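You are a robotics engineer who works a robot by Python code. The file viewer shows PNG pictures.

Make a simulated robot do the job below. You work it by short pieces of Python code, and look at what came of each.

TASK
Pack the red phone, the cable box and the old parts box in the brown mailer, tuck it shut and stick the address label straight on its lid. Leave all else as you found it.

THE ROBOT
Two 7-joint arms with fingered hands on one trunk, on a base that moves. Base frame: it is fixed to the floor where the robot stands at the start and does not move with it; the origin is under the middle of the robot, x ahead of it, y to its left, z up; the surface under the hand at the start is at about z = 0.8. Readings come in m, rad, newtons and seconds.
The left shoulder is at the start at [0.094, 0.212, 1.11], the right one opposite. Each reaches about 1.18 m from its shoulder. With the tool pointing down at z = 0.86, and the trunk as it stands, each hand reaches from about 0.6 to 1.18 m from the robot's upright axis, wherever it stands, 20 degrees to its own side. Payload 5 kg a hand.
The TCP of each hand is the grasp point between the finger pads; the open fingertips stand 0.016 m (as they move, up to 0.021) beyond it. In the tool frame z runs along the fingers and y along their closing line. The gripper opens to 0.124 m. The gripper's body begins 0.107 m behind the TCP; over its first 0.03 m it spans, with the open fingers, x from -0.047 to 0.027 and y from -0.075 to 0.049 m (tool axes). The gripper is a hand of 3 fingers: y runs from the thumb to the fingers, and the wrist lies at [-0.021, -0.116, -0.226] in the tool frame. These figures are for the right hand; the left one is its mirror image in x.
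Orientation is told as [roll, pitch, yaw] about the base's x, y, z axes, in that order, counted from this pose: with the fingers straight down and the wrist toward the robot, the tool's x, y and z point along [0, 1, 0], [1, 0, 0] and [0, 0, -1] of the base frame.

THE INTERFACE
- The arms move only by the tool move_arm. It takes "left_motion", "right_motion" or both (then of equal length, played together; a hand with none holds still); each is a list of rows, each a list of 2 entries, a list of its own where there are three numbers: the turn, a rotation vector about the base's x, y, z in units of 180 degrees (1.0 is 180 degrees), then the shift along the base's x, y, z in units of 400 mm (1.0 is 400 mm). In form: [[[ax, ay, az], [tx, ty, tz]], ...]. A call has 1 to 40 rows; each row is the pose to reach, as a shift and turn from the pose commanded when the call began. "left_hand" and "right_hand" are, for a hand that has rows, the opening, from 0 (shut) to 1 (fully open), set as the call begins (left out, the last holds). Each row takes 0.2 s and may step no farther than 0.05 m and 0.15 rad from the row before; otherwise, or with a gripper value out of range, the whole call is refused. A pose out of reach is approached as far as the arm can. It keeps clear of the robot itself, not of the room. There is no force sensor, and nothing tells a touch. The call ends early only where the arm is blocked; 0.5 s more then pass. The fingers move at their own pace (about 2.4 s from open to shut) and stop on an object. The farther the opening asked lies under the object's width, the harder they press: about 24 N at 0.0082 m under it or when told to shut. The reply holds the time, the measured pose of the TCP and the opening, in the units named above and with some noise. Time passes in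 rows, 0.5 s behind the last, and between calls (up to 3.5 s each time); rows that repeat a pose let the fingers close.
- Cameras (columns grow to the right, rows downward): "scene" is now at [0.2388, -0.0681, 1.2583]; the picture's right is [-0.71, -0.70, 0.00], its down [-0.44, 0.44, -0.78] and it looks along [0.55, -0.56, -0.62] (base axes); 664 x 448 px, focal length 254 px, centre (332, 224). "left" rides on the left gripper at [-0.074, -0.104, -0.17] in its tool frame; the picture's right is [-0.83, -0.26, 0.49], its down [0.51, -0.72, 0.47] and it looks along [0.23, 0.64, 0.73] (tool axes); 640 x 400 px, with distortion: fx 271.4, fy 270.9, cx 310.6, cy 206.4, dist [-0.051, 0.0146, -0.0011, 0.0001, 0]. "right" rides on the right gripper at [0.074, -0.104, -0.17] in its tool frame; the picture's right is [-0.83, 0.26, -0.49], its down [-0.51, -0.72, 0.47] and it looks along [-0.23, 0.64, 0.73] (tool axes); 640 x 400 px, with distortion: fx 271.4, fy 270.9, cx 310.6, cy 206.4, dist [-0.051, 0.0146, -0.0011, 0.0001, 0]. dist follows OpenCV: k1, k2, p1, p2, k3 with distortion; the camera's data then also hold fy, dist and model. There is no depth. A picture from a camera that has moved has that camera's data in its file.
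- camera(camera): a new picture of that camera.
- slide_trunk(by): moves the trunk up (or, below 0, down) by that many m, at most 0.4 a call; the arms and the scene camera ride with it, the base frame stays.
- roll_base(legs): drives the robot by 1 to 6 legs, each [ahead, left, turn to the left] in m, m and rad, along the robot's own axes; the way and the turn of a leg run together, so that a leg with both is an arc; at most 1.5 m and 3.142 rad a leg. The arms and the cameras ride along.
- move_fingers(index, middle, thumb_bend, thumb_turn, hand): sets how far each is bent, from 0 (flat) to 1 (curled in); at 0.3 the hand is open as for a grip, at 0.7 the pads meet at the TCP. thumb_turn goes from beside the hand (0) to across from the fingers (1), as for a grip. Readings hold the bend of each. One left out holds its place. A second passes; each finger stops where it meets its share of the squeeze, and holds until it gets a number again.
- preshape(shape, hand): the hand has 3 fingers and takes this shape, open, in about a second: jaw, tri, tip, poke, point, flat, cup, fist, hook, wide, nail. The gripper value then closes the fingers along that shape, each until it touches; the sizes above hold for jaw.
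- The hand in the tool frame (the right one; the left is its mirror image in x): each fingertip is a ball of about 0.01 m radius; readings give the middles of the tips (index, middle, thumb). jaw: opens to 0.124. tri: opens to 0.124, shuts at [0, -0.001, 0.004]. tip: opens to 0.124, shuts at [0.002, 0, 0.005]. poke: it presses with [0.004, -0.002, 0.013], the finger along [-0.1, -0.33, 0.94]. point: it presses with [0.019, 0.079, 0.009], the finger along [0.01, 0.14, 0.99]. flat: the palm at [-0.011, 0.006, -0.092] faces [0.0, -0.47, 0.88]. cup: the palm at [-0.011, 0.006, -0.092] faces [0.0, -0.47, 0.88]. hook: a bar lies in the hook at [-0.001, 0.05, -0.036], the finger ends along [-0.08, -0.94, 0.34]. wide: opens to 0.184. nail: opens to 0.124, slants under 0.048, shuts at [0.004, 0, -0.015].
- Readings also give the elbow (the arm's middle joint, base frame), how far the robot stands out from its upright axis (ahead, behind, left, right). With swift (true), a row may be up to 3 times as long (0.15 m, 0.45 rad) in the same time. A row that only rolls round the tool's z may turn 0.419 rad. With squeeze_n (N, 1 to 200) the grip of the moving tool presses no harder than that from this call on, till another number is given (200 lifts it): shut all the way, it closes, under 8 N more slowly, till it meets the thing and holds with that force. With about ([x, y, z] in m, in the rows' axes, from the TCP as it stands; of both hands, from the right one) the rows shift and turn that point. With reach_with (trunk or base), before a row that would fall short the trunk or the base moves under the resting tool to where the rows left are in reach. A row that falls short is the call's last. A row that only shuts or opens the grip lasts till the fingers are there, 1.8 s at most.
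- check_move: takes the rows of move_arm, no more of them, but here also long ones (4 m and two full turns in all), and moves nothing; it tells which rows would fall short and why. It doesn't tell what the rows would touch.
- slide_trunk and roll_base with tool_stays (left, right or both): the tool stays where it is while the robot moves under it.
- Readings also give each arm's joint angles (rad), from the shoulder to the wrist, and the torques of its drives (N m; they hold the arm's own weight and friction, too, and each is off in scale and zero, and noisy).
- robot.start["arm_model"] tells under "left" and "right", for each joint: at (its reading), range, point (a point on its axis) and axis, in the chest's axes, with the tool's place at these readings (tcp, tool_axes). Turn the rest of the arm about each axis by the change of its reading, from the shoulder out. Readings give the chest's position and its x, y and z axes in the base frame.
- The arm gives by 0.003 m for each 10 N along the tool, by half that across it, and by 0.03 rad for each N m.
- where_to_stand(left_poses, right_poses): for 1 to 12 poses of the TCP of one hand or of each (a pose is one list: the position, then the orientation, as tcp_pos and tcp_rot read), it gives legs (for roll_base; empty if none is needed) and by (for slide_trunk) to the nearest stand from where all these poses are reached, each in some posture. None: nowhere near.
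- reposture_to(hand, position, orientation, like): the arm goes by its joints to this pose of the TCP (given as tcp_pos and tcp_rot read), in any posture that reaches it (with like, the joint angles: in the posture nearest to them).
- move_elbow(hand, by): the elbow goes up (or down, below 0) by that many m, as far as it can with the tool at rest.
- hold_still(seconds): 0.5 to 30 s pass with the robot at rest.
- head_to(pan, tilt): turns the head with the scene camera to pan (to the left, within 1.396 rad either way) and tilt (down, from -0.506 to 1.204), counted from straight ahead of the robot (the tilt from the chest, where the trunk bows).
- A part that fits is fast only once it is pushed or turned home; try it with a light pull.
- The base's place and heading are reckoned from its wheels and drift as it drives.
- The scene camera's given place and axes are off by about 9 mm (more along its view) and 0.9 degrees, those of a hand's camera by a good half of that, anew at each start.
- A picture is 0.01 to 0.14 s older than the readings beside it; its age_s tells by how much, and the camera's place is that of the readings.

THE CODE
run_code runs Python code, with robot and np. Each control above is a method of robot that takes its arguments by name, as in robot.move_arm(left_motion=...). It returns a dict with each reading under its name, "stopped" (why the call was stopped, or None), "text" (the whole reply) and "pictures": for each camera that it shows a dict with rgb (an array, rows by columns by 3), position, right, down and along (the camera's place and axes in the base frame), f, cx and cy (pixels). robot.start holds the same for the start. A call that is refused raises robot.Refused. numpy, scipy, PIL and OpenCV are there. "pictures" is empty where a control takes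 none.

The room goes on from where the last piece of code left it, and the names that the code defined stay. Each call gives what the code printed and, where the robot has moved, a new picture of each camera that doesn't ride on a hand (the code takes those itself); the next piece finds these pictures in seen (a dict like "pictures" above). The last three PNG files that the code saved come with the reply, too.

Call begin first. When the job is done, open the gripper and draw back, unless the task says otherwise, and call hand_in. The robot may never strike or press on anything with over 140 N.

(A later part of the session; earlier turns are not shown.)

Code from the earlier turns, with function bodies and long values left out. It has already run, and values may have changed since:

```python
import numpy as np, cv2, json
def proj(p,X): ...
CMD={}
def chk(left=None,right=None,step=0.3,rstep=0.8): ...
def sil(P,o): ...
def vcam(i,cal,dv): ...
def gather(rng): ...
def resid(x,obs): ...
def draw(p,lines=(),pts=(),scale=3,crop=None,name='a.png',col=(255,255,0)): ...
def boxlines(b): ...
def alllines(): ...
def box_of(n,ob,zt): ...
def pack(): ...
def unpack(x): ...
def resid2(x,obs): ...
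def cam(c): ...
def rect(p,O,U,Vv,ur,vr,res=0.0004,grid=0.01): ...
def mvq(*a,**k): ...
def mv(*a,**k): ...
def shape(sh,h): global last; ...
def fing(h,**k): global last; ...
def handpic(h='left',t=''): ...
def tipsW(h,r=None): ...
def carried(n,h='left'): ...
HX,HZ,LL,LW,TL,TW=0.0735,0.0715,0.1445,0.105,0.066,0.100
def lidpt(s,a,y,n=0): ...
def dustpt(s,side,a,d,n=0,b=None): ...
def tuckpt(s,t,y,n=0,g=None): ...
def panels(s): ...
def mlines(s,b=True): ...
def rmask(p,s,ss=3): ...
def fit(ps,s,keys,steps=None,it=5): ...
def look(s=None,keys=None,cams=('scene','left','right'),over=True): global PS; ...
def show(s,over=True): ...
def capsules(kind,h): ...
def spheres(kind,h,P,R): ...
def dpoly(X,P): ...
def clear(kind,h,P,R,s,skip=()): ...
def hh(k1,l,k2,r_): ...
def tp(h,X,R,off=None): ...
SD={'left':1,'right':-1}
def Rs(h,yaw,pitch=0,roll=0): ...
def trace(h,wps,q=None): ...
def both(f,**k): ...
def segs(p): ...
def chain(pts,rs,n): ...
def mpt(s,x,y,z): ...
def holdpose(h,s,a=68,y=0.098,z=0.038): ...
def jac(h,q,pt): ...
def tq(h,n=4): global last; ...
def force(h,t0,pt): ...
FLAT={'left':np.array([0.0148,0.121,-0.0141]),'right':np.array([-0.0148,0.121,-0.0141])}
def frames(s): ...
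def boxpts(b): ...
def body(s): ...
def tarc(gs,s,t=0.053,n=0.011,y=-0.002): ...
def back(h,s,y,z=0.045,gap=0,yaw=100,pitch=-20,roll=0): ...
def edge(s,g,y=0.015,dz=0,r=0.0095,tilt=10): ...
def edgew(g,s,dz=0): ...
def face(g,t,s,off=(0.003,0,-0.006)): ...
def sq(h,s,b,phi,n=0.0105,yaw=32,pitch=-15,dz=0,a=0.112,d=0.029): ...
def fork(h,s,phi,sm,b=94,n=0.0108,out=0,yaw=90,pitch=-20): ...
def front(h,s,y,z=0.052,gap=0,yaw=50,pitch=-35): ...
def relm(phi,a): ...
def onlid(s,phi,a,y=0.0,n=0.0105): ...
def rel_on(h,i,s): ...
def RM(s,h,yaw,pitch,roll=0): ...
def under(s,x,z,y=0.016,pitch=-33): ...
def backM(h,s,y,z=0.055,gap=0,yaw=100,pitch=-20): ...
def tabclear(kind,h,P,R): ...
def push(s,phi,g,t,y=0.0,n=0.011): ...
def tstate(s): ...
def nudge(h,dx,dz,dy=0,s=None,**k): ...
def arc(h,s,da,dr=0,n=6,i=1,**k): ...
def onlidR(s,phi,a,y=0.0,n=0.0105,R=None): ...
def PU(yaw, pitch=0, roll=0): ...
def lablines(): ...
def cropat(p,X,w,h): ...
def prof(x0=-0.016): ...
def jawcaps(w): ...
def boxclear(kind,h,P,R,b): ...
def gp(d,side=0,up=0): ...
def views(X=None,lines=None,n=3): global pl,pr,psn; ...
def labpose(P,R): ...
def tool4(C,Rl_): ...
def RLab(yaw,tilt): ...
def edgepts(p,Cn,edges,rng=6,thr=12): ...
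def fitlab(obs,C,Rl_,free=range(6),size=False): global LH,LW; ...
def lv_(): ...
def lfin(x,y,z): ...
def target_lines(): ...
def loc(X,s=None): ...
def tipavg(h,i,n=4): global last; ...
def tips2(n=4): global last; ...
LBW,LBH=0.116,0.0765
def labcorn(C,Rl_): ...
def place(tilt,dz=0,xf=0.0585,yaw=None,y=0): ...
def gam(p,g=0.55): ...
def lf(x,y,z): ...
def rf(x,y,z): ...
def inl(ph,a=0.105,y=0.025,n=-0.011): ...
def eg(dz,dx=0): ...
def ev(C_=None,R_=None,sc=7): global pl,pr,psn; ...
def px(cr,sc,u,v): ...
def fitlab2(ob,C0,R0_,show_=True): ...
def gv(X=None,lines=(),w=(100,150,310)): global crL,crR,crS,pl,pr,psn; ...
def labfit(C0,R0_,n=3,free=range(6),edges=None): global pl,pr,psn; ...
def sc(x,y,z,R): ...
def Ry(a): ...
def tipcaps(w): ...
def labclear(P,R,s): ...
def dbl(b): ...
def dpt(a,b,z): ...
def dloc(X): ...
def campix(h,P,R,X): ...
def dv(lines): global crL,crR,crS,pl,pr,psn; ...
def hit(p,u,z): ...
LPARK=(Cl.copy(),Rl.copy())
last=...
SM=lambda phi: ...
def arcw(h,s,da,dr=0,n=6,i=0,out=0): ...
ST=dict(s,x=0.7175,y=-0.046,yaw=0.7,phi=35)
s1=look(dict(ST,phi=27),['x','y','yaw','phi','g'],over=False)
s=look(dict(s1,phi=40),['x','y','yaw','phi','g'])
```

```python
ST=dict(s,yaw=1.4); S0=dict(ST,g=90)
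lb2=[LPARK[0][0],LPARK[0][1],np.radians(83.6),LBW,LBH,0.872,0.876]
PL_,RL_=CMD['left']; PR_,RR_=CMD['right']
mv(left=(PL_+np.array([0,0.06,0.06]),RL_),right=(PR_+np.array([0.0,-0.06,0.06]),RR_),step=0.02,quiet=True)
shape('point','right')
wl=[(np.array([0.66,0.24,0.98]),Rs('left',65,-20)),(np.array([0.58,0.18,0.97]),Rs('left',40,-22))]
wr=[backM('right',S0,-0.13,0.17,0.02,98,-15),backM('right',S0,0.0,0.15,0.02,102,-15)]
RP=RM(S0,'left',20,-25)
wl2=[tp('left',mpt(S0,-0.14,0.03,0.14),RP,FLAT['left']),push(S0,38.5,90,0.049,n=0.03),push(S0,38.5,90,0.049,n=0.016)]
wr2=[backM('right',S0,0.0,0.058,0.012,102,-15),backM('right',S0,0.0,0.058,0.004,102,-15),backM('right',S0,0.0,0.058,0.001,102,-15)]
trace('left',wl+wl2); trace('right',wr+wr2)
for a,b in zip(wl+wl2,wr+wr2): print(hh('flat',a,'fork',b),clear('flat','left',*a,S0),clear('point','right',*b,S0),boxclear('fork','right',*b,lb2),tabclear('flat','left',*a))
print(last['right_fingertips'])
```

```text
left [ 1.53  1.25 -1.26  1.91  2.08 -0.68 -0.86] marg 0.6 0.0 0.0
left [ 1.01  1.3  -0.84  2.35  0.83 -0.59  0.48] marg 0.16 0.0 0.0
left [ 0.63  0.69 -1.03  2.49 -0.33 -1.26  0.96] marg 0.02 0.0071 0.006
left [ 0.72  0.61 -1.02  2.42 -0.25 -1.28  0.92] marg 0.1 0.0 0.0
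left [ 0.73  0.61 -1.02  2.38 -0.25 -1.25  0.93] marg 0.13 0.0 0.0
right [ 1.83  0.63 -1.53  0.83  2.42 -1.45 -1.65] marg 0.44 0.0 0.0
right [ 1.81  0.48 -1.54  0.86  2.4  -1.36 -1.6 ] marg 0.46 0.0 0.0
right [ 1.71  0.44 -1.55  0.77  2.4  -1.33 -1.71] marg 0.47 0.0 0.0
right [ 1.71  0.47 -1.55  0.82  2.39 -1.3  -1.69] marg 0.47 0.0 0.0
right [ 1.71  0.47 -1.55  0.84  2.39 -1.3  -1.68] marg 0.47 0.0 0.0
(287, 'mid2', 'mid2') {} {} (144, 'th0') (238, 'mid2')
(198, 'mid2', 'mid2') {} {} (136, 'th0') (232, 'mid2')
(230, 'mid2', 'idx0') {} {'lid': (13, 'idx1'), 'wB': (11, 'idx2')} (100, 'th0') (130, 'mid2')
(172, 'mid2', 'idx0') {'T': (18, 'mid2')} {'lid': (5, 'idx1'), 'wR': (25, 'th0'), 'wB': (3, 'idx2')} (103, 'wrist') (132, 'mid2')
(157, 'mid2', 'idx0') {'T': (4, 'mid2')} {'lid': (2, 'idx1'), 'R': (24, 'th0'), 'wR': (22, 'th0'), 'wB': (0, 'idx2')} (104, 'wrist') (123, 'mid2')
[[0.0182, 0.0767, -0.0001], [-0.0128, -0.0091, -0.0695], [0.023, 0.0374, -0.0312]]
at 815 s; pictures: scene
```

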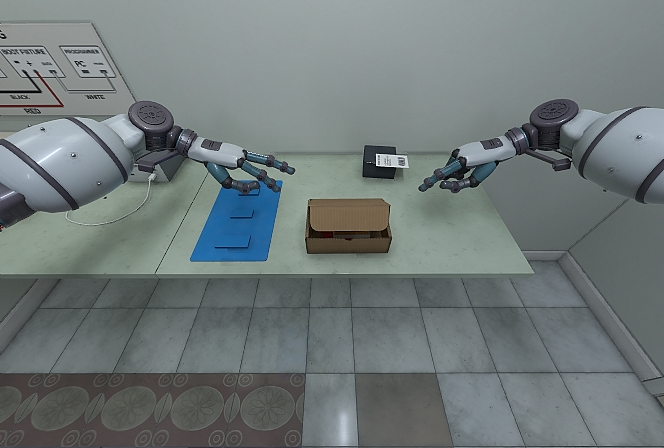

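```python
wl=[(np.array([0.66,0.24,0.98]),Rs('left',65,-20)),(np.array([0.59,0.18,0.97]),Rs('left',45,-22))]
mv(left=wl,right=wr,step=0.035,rstep=0.1)
shape('flat','left'); last=robot.hold_still(seconds=1); print(last['left_fingertips'])
wl2=[tp('left',mpt(S0,-0.128,0.05,0.145),RM(S0,'left',27,-25),FLAT['left']),push(S0,38.5,90,0.049,n=0.03),push(S0,38.5,90,0.049,n=0.017)]
for a in wl2: print(clear('flat','left',*a,S0))
r=chk(left=wl2,right=wr2)
if 'every row is in reach' in r['text']:
    mv(left=wl2[:2],right=wr2[:2],step=0.02,rstep=0.08); mv(left=wl2[2],right=wr2[2],step=0.004)
ST=look(S0,['x','y','yaw','phi','g']); tstate(ST)
```

```text
left pos [0.5899 0.1816 0.9685] rpy [  0.1 -21.9 -45.1] w 0.0366 err [-0.0001  0.0016 -0.0015] rerr [ 0.2  0.  -0. ] j [1.48, 1.342, -1.344, 2.297, 0.948, -0.44, 0.403] elb [0.1889 0.6687 1.2047]
right pos [ 0.8575 -0.1118  0.9306] rpy [  0.1 -14.7 103.4] w 0.1192 err [0.0003 0.0005 0.0008] rerr [-0.3 -0.   0. ] j [1.82, 0.485, -1.548, 0.862, 2.407, -1.358, -1.595] elb [ 0.501  -0.4049  1.1876]
t 817.7 stopped None
[[-0.0153, 0.1183, -0.0306], [0.0152, 0.1298, -0.0243], [-0.0496, 0.0681, -0.0581]]
{}
{'T': (18, 'mid2')}
{'T': (5, 'mid2')}
every row is in reach
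left fingertips at the last pose, as now bent (base frame): [[0.341, -0.803, 0.932], [0.37, -0.785, 0.932], [0.276, -0.8, 0.937]]
right fingertips at the last pose, as now bent (base frame): [[0.535, -0.825, 0.858], [0.565, -0.927, 0.903], [0.53, -0.872, 0.879]]
left pos [ 0.5145 -0.0274  0.8649] rpy [ -0.3 -24.8 -18.3] w 0.1189 err [-0.0007  0.0002  0.0005] rerr [-0.2  0.3  0.2] j [0.93, 0.681, -1.239, 2.416, -0.248, -1.337, 1.121] elb [0.2586 0.4848 0.9287]
right pos [ 0.8406 -0.1124  0.8362] rpy [  0.  -14.8 103.4] w 0.1192 err [-0.0006  0.0003 -0.0016] rerr [-0.2 -0.1 -0. ] j [1.714, 0.471, -1.557, 0.831, 2.396, -1.299, -1.689] elb [ 0.4912 -0.3979  1.1453]
t 823.1 stopped None
left pos [ 0.5248 -0.0264  0.8548] rpy [ -0.1 -25.  -18.3] w 0.1189 err [-0.0006  0.0009 -0.0015] rerr [-0.1  0.1  0.2] j [0.93, 0.682, -1.234, 2.386, -0.246, -1.306, 1.124] elb [0.26   0.4831 0.9291]
right pos [ 0.838  -0.113   0.8378] rpy [  0.1 -14.8 103.1] w 0.1192 err [-0.0002 -0.0002 -0.    ] rerr [-0.2  0.  -0.3] j [1.712, 0.48, -1.555, 0.85, 2.395, -1.292, -1.681] elb [ 0.4904 -0.4011  1.1412]
t 824.2 stopped None
{'x': 0.7185, 'y': -0.0473, 'yaw': -0.3813, 'phi': 38.5, 'bL': 90.0, 'bR': 90.0, 'g': 87.5, 'tilt': 0.0} 1352
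finger 0 [-0.1088 -0.024   0.1325] t 0.0742 g>=69.6
finger 1 [-0.0869  0.001   0.1316] t 0.0549 g>=82.1
tip [-0.0874  0.      0.116 ] dist hinge 0.1670 bend [0.0, 0.0, 0.71, 0.0] [0.0152, 0.1298, -0.0243]
at 824 s; pictures: scene, a.png, b.png, c.png
```

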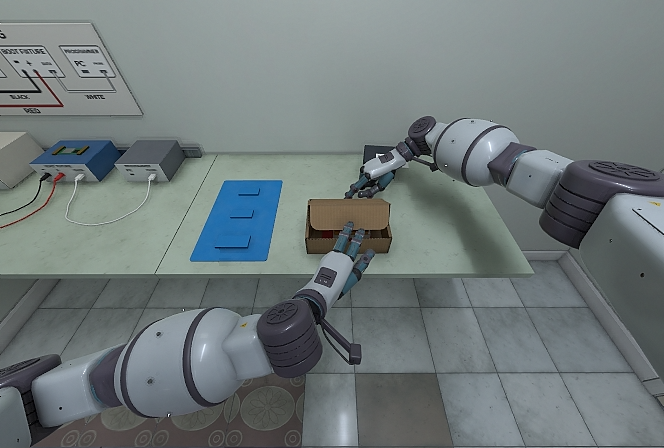

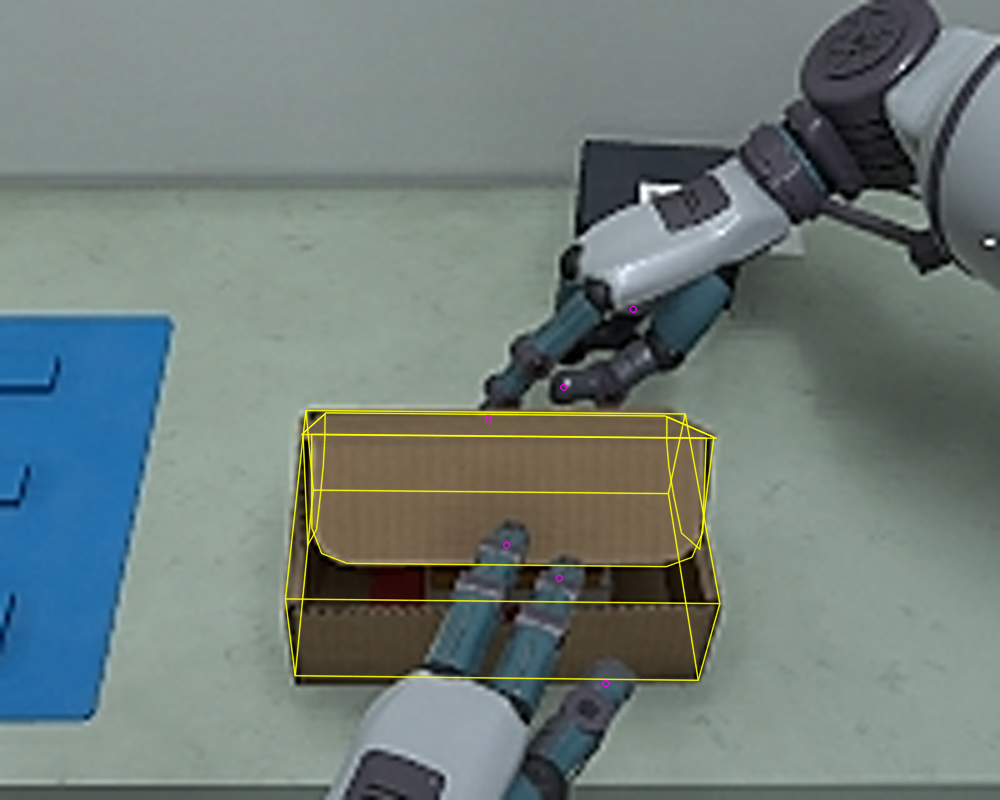

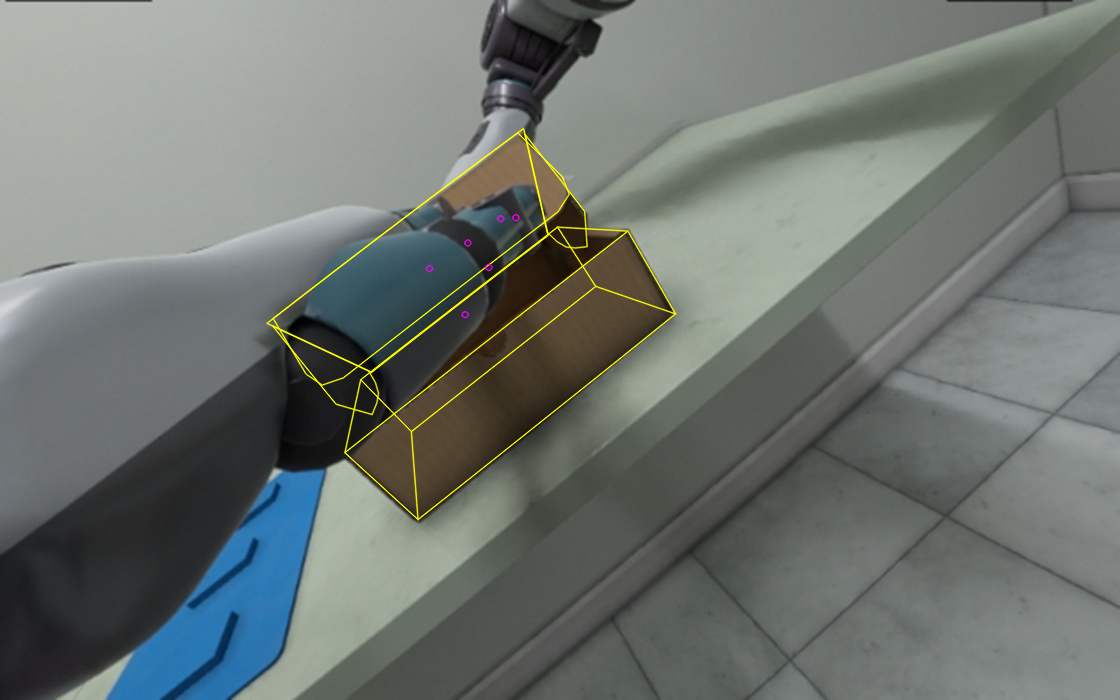

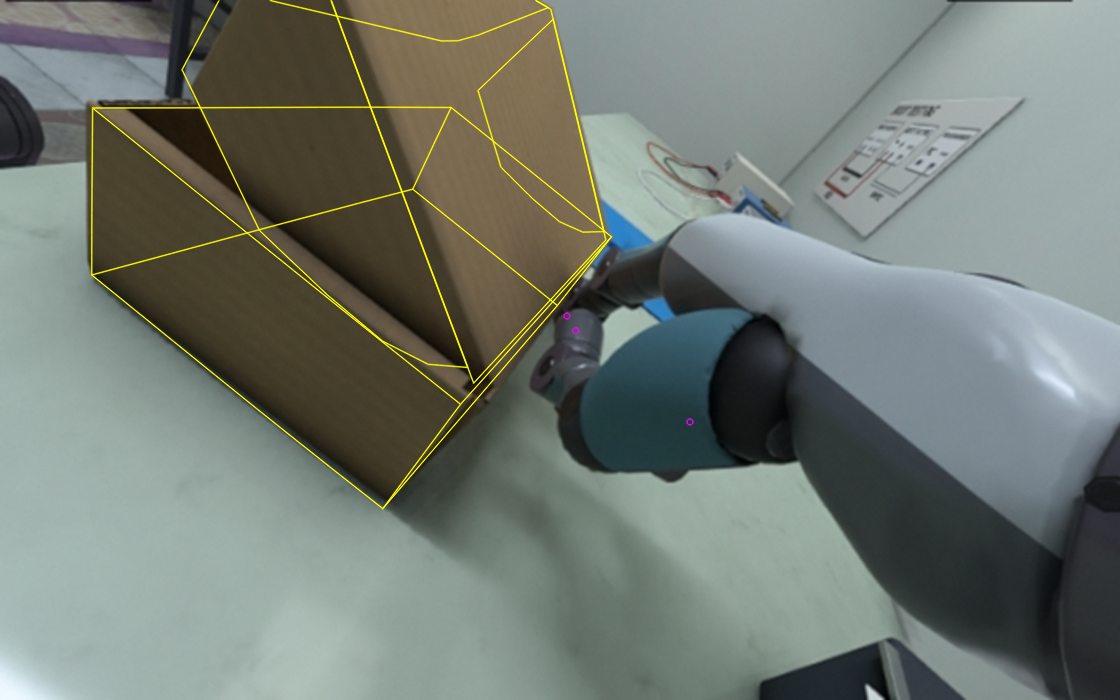

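```python
S0=dict(S0,x=0.7185,y=-0.0465,yaw=0.8)
mv(left=[push(S0,ph,g,0.052-(g-64)*0.000165) for ph,g in ((38.5,86),(38.2,90),(37.8,94),(37.4,98),(37,102),(36.6,105),(36.2,108))],step=0.003)
ST=look(dict(S0,g=104,phi=36),['x','y','yaw','phi','g'],over=False); tstate(ST)
nudge('left',0.005,0,step=0.002)
ST=look(dict(ST,g=106),['x','y','yaw','phi','g']); tstate(ST)
```

```text
left pos [ 0.5419 -0.0279  0.8401] rpy [ -0.1 -25.4 -18.4] w 0.1189 err [-0.0014 -0.0012 -0.0003] rerr [-0.2 -0.3  0.1] j [0.932, 0.684, -1.237, 2.332, -0.257, -1.25, 1.143] elb [0.262  0.4844 0.9279]
t 827.1 stopped None
{'x': 0.7175, 'y': -0.0478, 'yaw': -1.1687, 'phi': 42.25, 'bL': 90.0, 'bR': 90.0, 'g': 96.5, 'tilt': 0.0} 1569
finger 0 [-0.091  -0.0262  0.1185] t 0.0756 g>=91.6
finger 1 [-0.0694 -0.001   0.1177] t 0.0614 g>=107.2
tip [-0.0614  0.      0.1089] dist hinge 0.1400 bend [0.0, 0.0, 0.71, 0.0] [0.0152, 0.1298, -0.0243]
left pos [ 0.5462 -0.0279  0.8396] rpy [ -0.1 -25.4 -18.4] w 0.1189 err [-0.0021 -0.0011 -0.0008] rerr [-0.2 -0.3  0.1] j [0.939, 0.682, -1.232, 2.321, -0.248, -1.243, 1.14] elb [0.2637 0.4878 0.9307]
t 828.2 stopped None
{'x': 0.7173, 'y': -0.0478, 'yaw': -0.7937, 'phi': 43.0, 'bL': 90.0, 'bR': 90.0, 'g': 106.0, 'tilt': 0.0} 1492
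finger 0 [-0.0866 -0.0255  0.118 ] t 0.0745 g>=95.1
finger 1 [-0.0644 -0.0011  0.1138] t 0.0639 g>=112.9
tip [-0.0548  0.      0.1081] dist hinge 0.1334 bend [0.0, 0.0, 0.71, 0.0] [0.0147, 0.1289, -0.021]
at 828 s; pictures: scene, a.png, b.png, c.png
```

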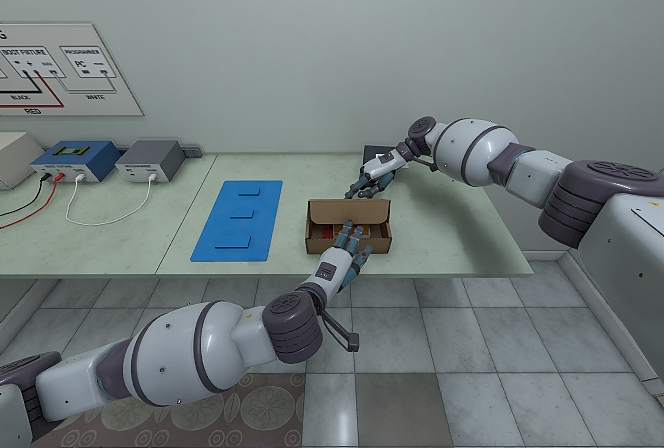

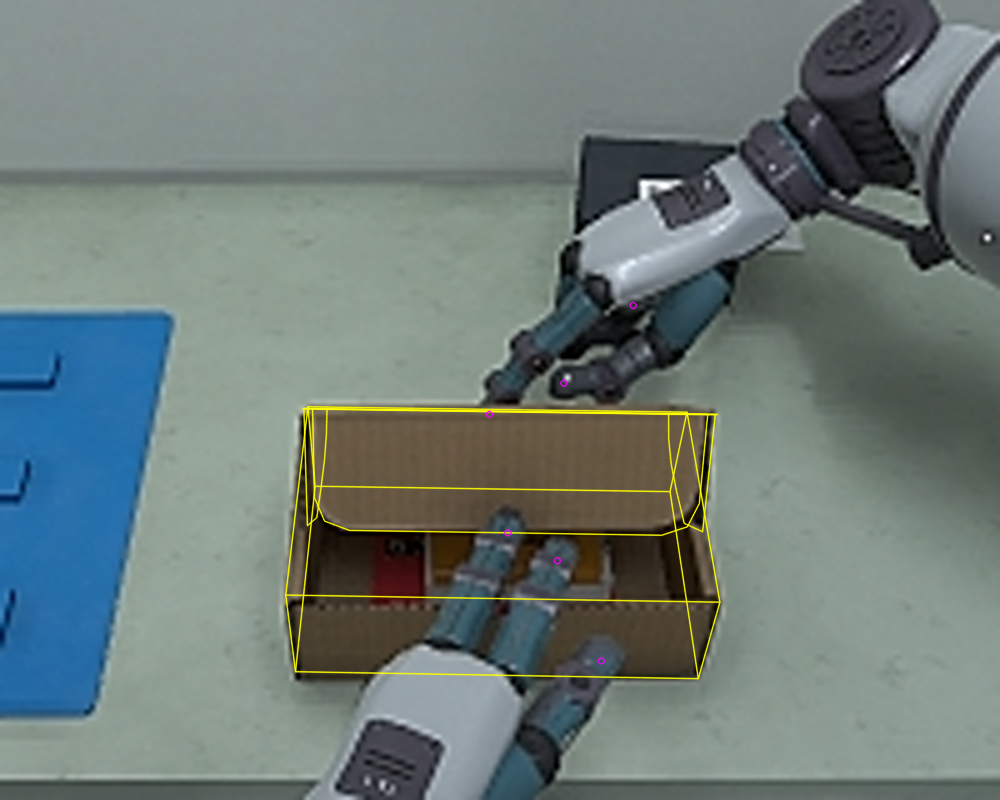

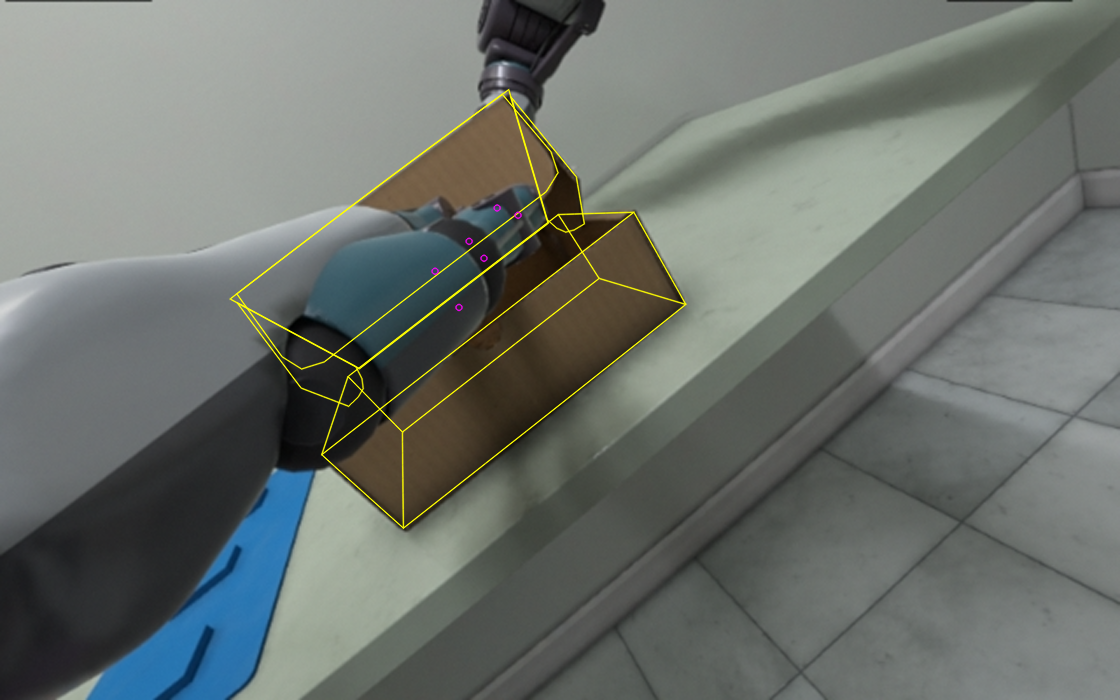

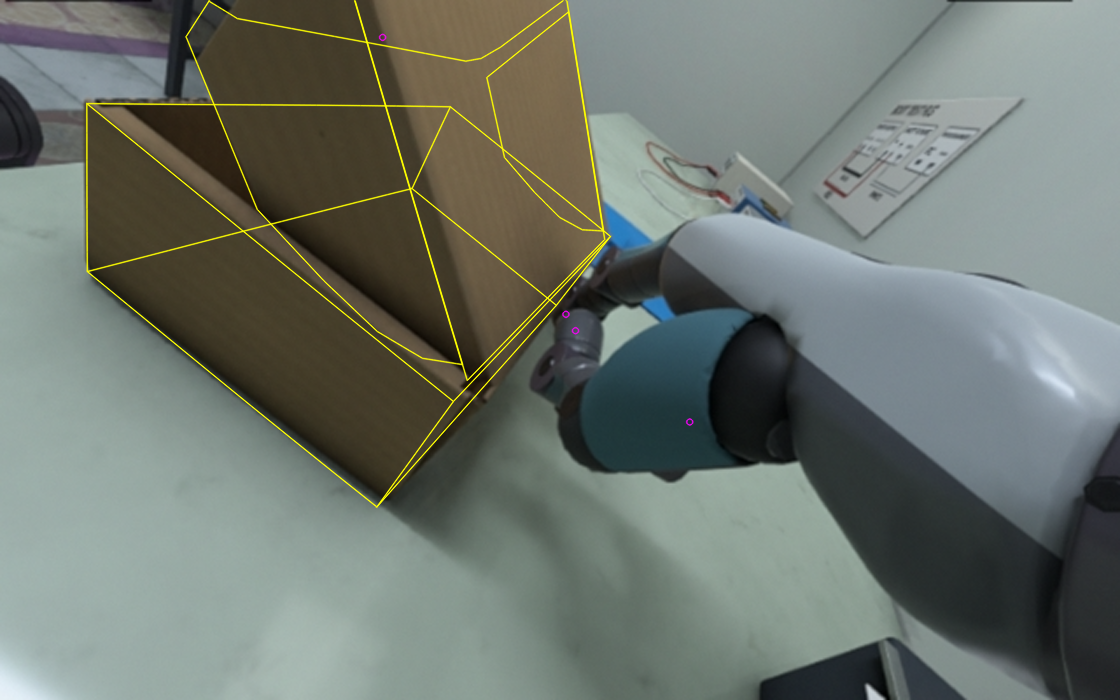

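```python
mv(left=[push(S0,ph,g,0.052-(g-64)*0.000165) for ph,g in ((36.2,108),(37,102),(37.8,94),(38.5,86))]+[push(S0,38.5,90,0.049,n=0.024)],step=0.004)
last=robot.hold_still(seconds=1)
ST=look(dict(S0,g=95,phi=39),['x','y','yaw','phi','g'],cams=('scene','left')); tstate(ST)
PS['right']=cam('right')
```

```text
left pos [ 0.5224 -0.0261  0.8596] rpy [ -0.2 -24.9 -18.4] w 0.1189 err [ 0.0004  0.0009 -0.0011] rerr [-0.1  0.1  0.1] j [0.935, 0.684, -1.239, 2.398, -0.246, -1.318, 1.127] elb [0.2631 0.4872 0.9337]
t 830.9 stopped None
{'x': 0.713, 'y': -0.0465, 'yaw': 0.425, 'phi': 45.0, 'bL': 90.0, 'bR': 90.0, 'g': 87.5, 'tilt': 0.0} 384
finger 0 [-0.106  -0.0232  0.1373] t 0.0847 g>=77.6
finger 1 [-0.0825  0.0012  0.1369] t 0.0643 g>=89.1
tip [-0.0761  0.      0.1277] dist hinge 0.1598 bend [0.0, 0.0, 0.71, 0.0] [0.0154, 0.1311, -0.0242]
at 832 s; pictures: scene, a.png, b.png
```

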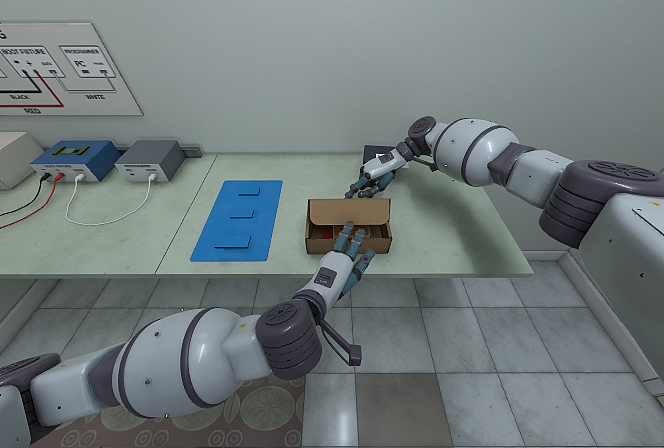

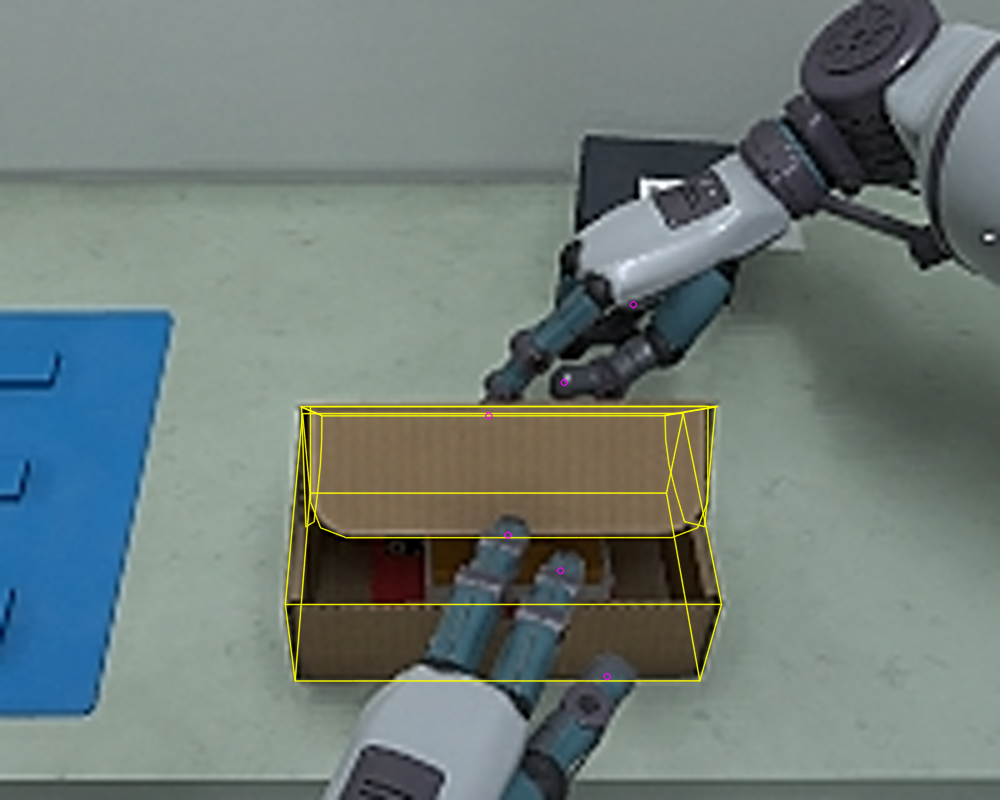

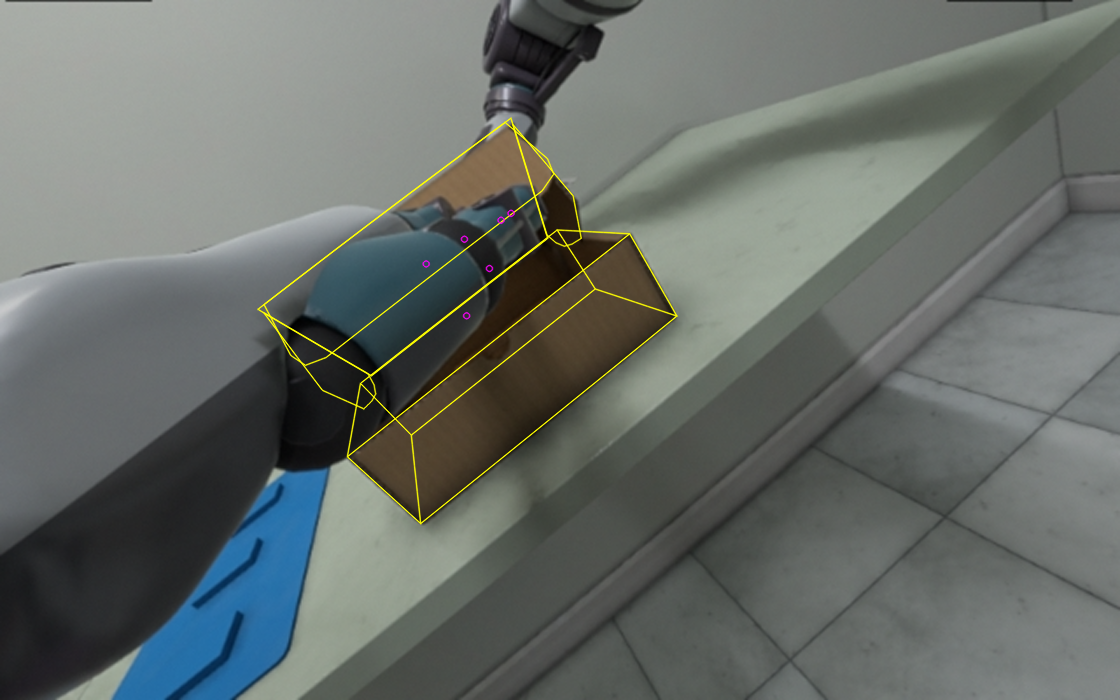

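```python
def scrop(s):
    p=PS['scene']; u=proj(p,[s['x']+0.02,s['y'],0.93])[0].astype(int); return (max(u[0]-100,0),max(u[1]-80,0),u[0]+100,u[1]+80)
def sv(s,X): 
    cr=scrop(s); return ((proj(PS['scene'],X)[0]-np.array(cr[:2]))*5).round()
for ph in (43,44,45):
    print(ph,'fold',sv(ST,lidpt(dict(ST,phi=ph),LL,0)),[(g,sv(ST,tuckpt(dict(ST,phi=ph),0.066,0,0,g))[1]) for g in (85,90,95,100,105,110)])
# vertical profile
p=PS['scene']; cr=scrop(ST); col=p['rgb'][cr[1]:cr[3],cr[0]+76:cr[0]+84].mean(1).astype(int)
for v in range(76,140): print(v*5+2,col[v].tolist(),end=' | ')
draw(gam(PS['right'],0.7),mlines(ST),list(tipsW('left')),scale=1.75,name='a.png')
draw(gam(PS['left'],0.6),[],list(tipsW('left')),scale=6,crop=(230,50,400,200),name='b.png')
```

```text
43 fold [509. 417.] [(85, np.float64(548.0)), (90, np.float64(547.0)), (95, np.float64(545.0)), (100, np.float64(543.0)), (105, np.float64(539.0)), (110, np.float64(535.0))]
44 fold [509. 412.] [(85, np.float64(543.0)), (90, np.float64(542.0)), (95, np.float64(541.0)), (100, np.float64(538.0)), (105, np.float64(535.0)), (110, np.float64(531.0))]
45 fold [509. 407.] [(85, np.float64(538.0)), (90, np.float64(537.0)), (95, np.float64(536.0)), (100, np.float64(534.0)), (105, np.float64(531.0)), (110, np.float64(527.0))]
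382 [142, 156, 145] | 387 [143, 157, 146] | 392 [144, 158, 147] | 397 [150, 162, 150] | 402 [148, 151, 137] | 407 [94, 86, 67] | 412 [118, 102, 80] | 417 [124, 106, 82] | 422 [124, 106, 80] | 427 [124, 105, 79] | 432 [124, 105, 79] | 437 [123, 103, 78] | 442 [123, 103, 79] | 447 [123, 104, 79] | 452 [122, 103, 79] | 457 [123, 104, 79] | 462 [123, 104, 79] | 467 [122, 104, 79] | 472 [122, 103, 78] | 477 [122, 103, 78] | 482 [122, 102, 78] | 487 [122, 102, 78] | 492 [121, 102, 78] | 497 [122, 103, 79] | 502 [121, 102, 78] | 507 [122, 103, 78] | 512 [122, 104, 79] | 517 [121, 103, 79] | 522 [121, 102, 79] | 527 [120, 103, 81] | 532 [146, 131, 114] | 537 [6, 3, 2] | 542 [15, 9, 6] | 547 [18, 12, 9] | 552 [23, 11, 9] | 557 [33, 9, 7] | 562 [41, 9, 7] | 567 [46, 9, 8] | 572 [49, 10, 9] | 577 [53, 11, 11] | 582 [57, 11, 12] | 587 [61, 13, 14] | 592 [63, 13, 15] | 597 [60, 12, 13] | 602 [56, 19, 16] | 607 [96, 75, 64] | 612 [77, 65, 50] | 617 [75, 65, 49] | 622 [76, 65, 49] | 627 [75, 65, 48] | 632 [74, 64, 47] | 637 [74, 64, 46] | 642 [73, 63, 45] | 647 [73, 63, 46] | 652 [73, 63, 46] | 657 [70, 60, 44] | 662 [64, 56, 42] | 667 [76, 70, 60] | 672 [97, 96, 90] | 677 [110, 114, 112] | 682 [128, 135, 136] | 687 [146, 156, 159] | 692 [150, 161, 166] | 697 [148, 159, 166] |
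at 832 s; pictures: a.png, b.png
```

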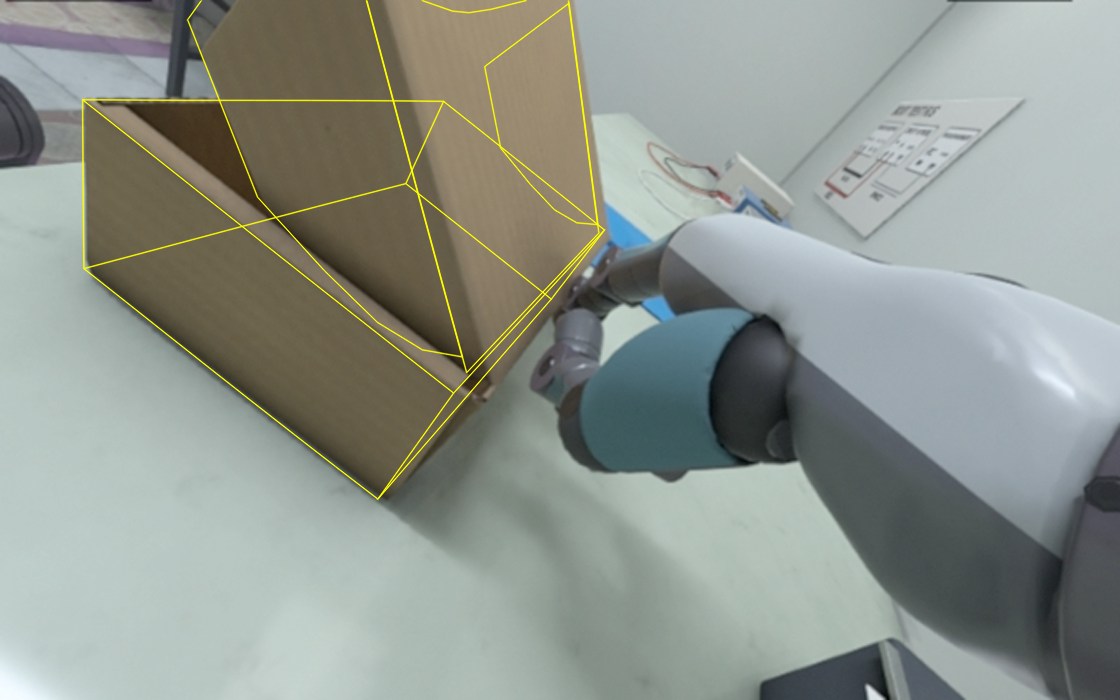

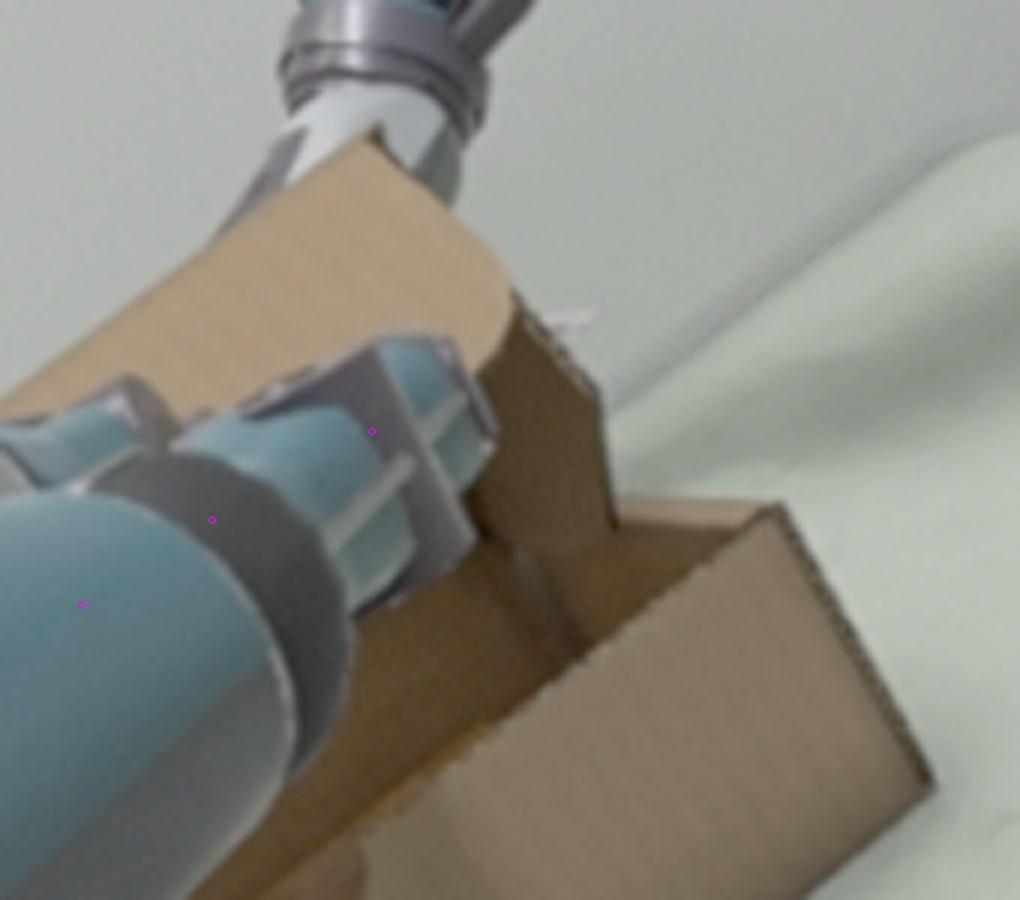

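```python
S0=dict(ST,g=95,phi=45); RP=RM(S0,'left',20,-25)
mv(left=[push(S0,45,90,0.060,n=0.022),push(S0,45,90,0.040,n=0.020),push(S0,45,92,0.040,n=0.012)],step=0.005)
tstate(S0)
mv(left=[push(S0,ph,g,t) for ph,g,t in ((45,94,0.040),(44.5,98,0.0395),(44,102,0.039),(43.2,106,0.0385),(42.4,109,0.038))],step=0.002)
ST=look(dict(S0,g=105,phi=42),['x','y','yaw','phi'],cams=('scene','left')); tstate(ST)
p=PS['scene']; cr=scrop(ST); col=p['rgb'][cr[1]:cr[3],cr[0]+76:cr[0]+84].mean(1).astype(int)
print('tip row',[v*5+5 for v in range(90,120) if col[v,0]>90 and col[v+1,0]<70][:1],[(g,sv(ST,tuckpt(ST,0.066,0,0,g))[1]) for g in (95,100,105,110,115)])
```

```text
left pos [ 0.5418 -0.0241  0.8745] rpy [ -0.1 -24.9 -19.4] w 0.1189 err [ 0.0009  0.0003 -0.0007] rerr [-0.1  0.1  0.2] j [0.981, 0.693, -1.215, 2.388, -0.171, -1.297, 1.108] elb [0.275  0.4892 0.9477]
t 833.9 stopped None
finger 0 [-0.0874 -0.0226  0.1521] t 0.0616 g>=75.3
finger 1 [-0.0635  0.0014  0.1517] t 0.0397 g>=92.8
tip [-0.073   0.      0.1248] dist hinge 0.1559 bend [0.0, 0.0, 0.71, 0.0] [0.0154, 0.1311, -0.0242]
left pos [ 0.5478 -0.0241  0.8607] rpy [ -0.1 -25.3 -19.4] w 0.1189 err [ 0.0005  0.0003 -0.0004] rerr [-0.2 -0.2  0.1] j [0.963, 0.695, -1.216, 2.358, -0.199, -1.258, 1.117] elb [0.2715 0.4879 0.9407]
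t 836.3 stopped None
{'x': 0.715, 'y': -0.047, 'yaw': 1.0813, 'phi': 44.0, 'bL': 90.0, 'bR': 90.0, 'g': 105.0, 'tilt': 0.0} 386
finger 0 [-0.0841 -0.0211  0.1389] t 0.0620 g>=85.6
finger 1 [-0.06    0.0026  0.1385] t 0.0432 g>=106.8
tip [-0.0606  0.      0.1132] dist hinge 0.1404 bend [0.0, 0.0, 0.71, 0.0] [0.0154, 0.1311, -0.0242]
tip row [540] [(95, np.float64(538.0)), (100, np.float64(536.0)), (105, np.float64(532.0)), (110, np.float64(528.0)), (115, np.float64(524.0))]
at 836 s; pictures: scene, a.png, b.png
```

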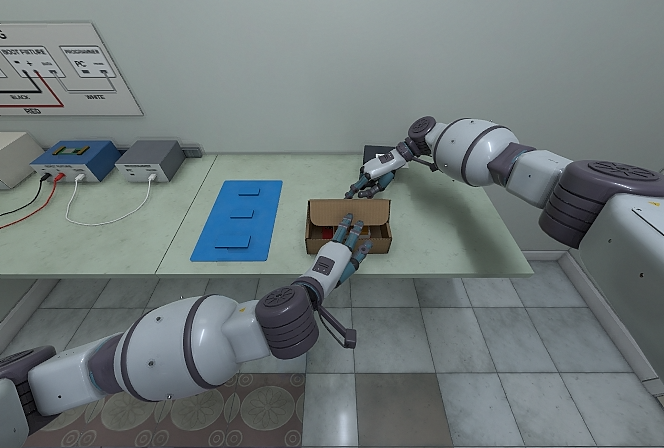

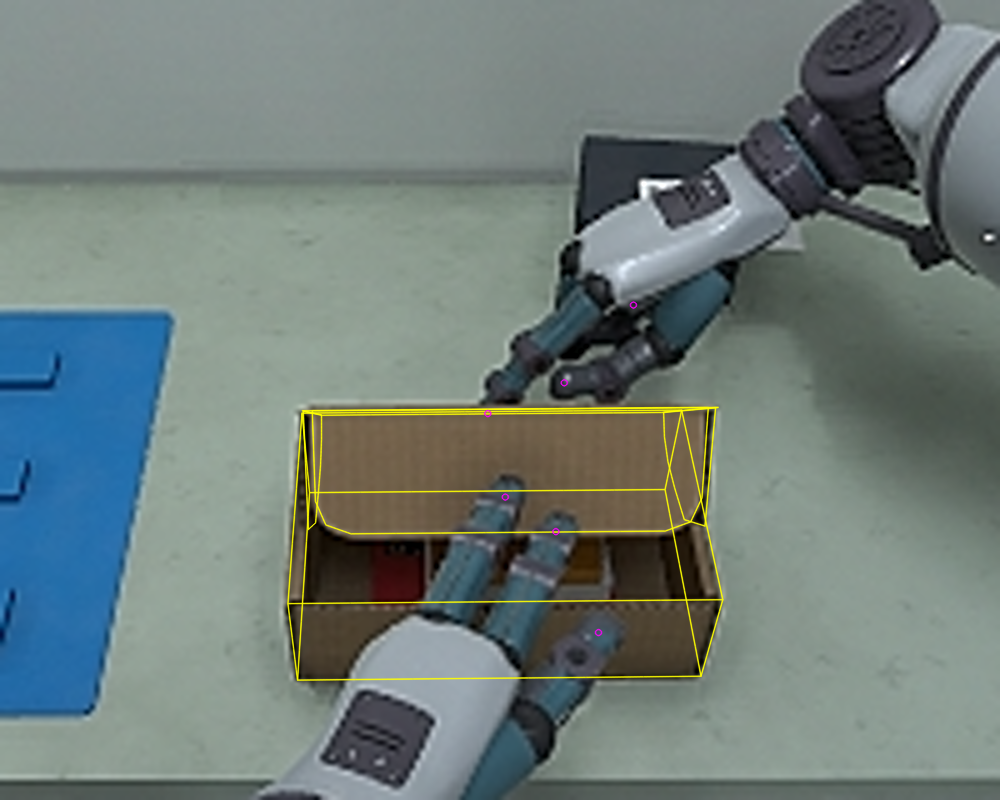

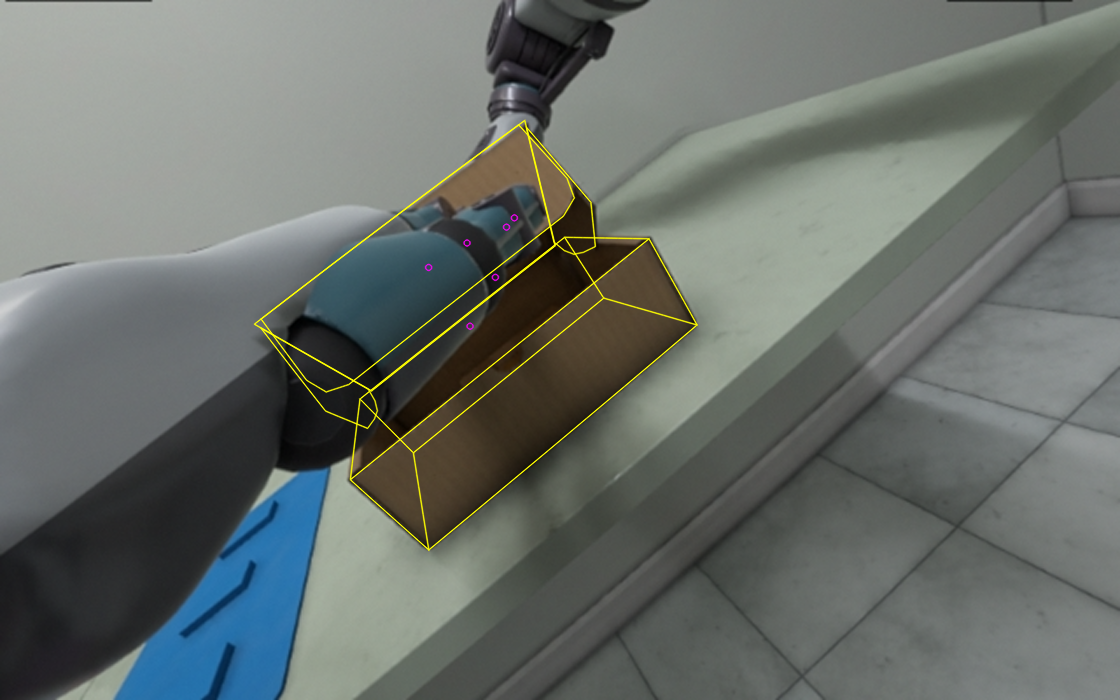

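```python
S0=dict(ST)
mv(left=arcw('left',S0,-1,-0.002,n=2,i=1),step=0.002,quiet=True)
mv(left=arcw('left',S0,-11.5,-0.0005,n=9,i=1),step=0.003)
ST=look(dict(S0,g=107,phi=32),['x','y','yaw','phi'],cams=('scene','left')); tstate(ST)
PS['right']=cam('right'); draw(gam(PS['right'],0.7),mlines(ST),list(tipsW('left')),scale=1.75,name='c.png')
```

```text
left r 0.1493 ang 26.7 y 0.0026
left r 0.1488 ang 26.1 y 0.0022
left pos [ 0.5381 -0.0259  0.8298] rpy [ -0.1 -25.5 -19.4] w 0.1189 err [ 0.0001 -0.0013  0.    ] rerr [-0.3 -0.4  0.1] j [0.918, 0.698, -1.243, 2.325, -0.271, -1.213, 1.145] elb [0.2553 0.4909 0.9294]
t 841.2 stopped None
{'x': 0.7165, 'y': -0.0465, 'yaw': 0.3313, 'phi': 38.5, 'bL': 90.0, 'bR': 90.0, 'g': 107.0, 'tilt': 0.0} 658
finger 0 [-0.0953 -0.0243  0.1084] t 0.0762 g>=90.3
finger 1 [-0.0714 -0.0003  0.108 ] t 0.0612 g>=107.9
tip [-0.0628  0.      0.0997] dist hinge 0.1392 bend [0.0, 0.0, 0.71, 0.0] [0.0154, 0.1311, -0.0242]
at 841 s; pictures: scene, a.png, b.png, c.png
```

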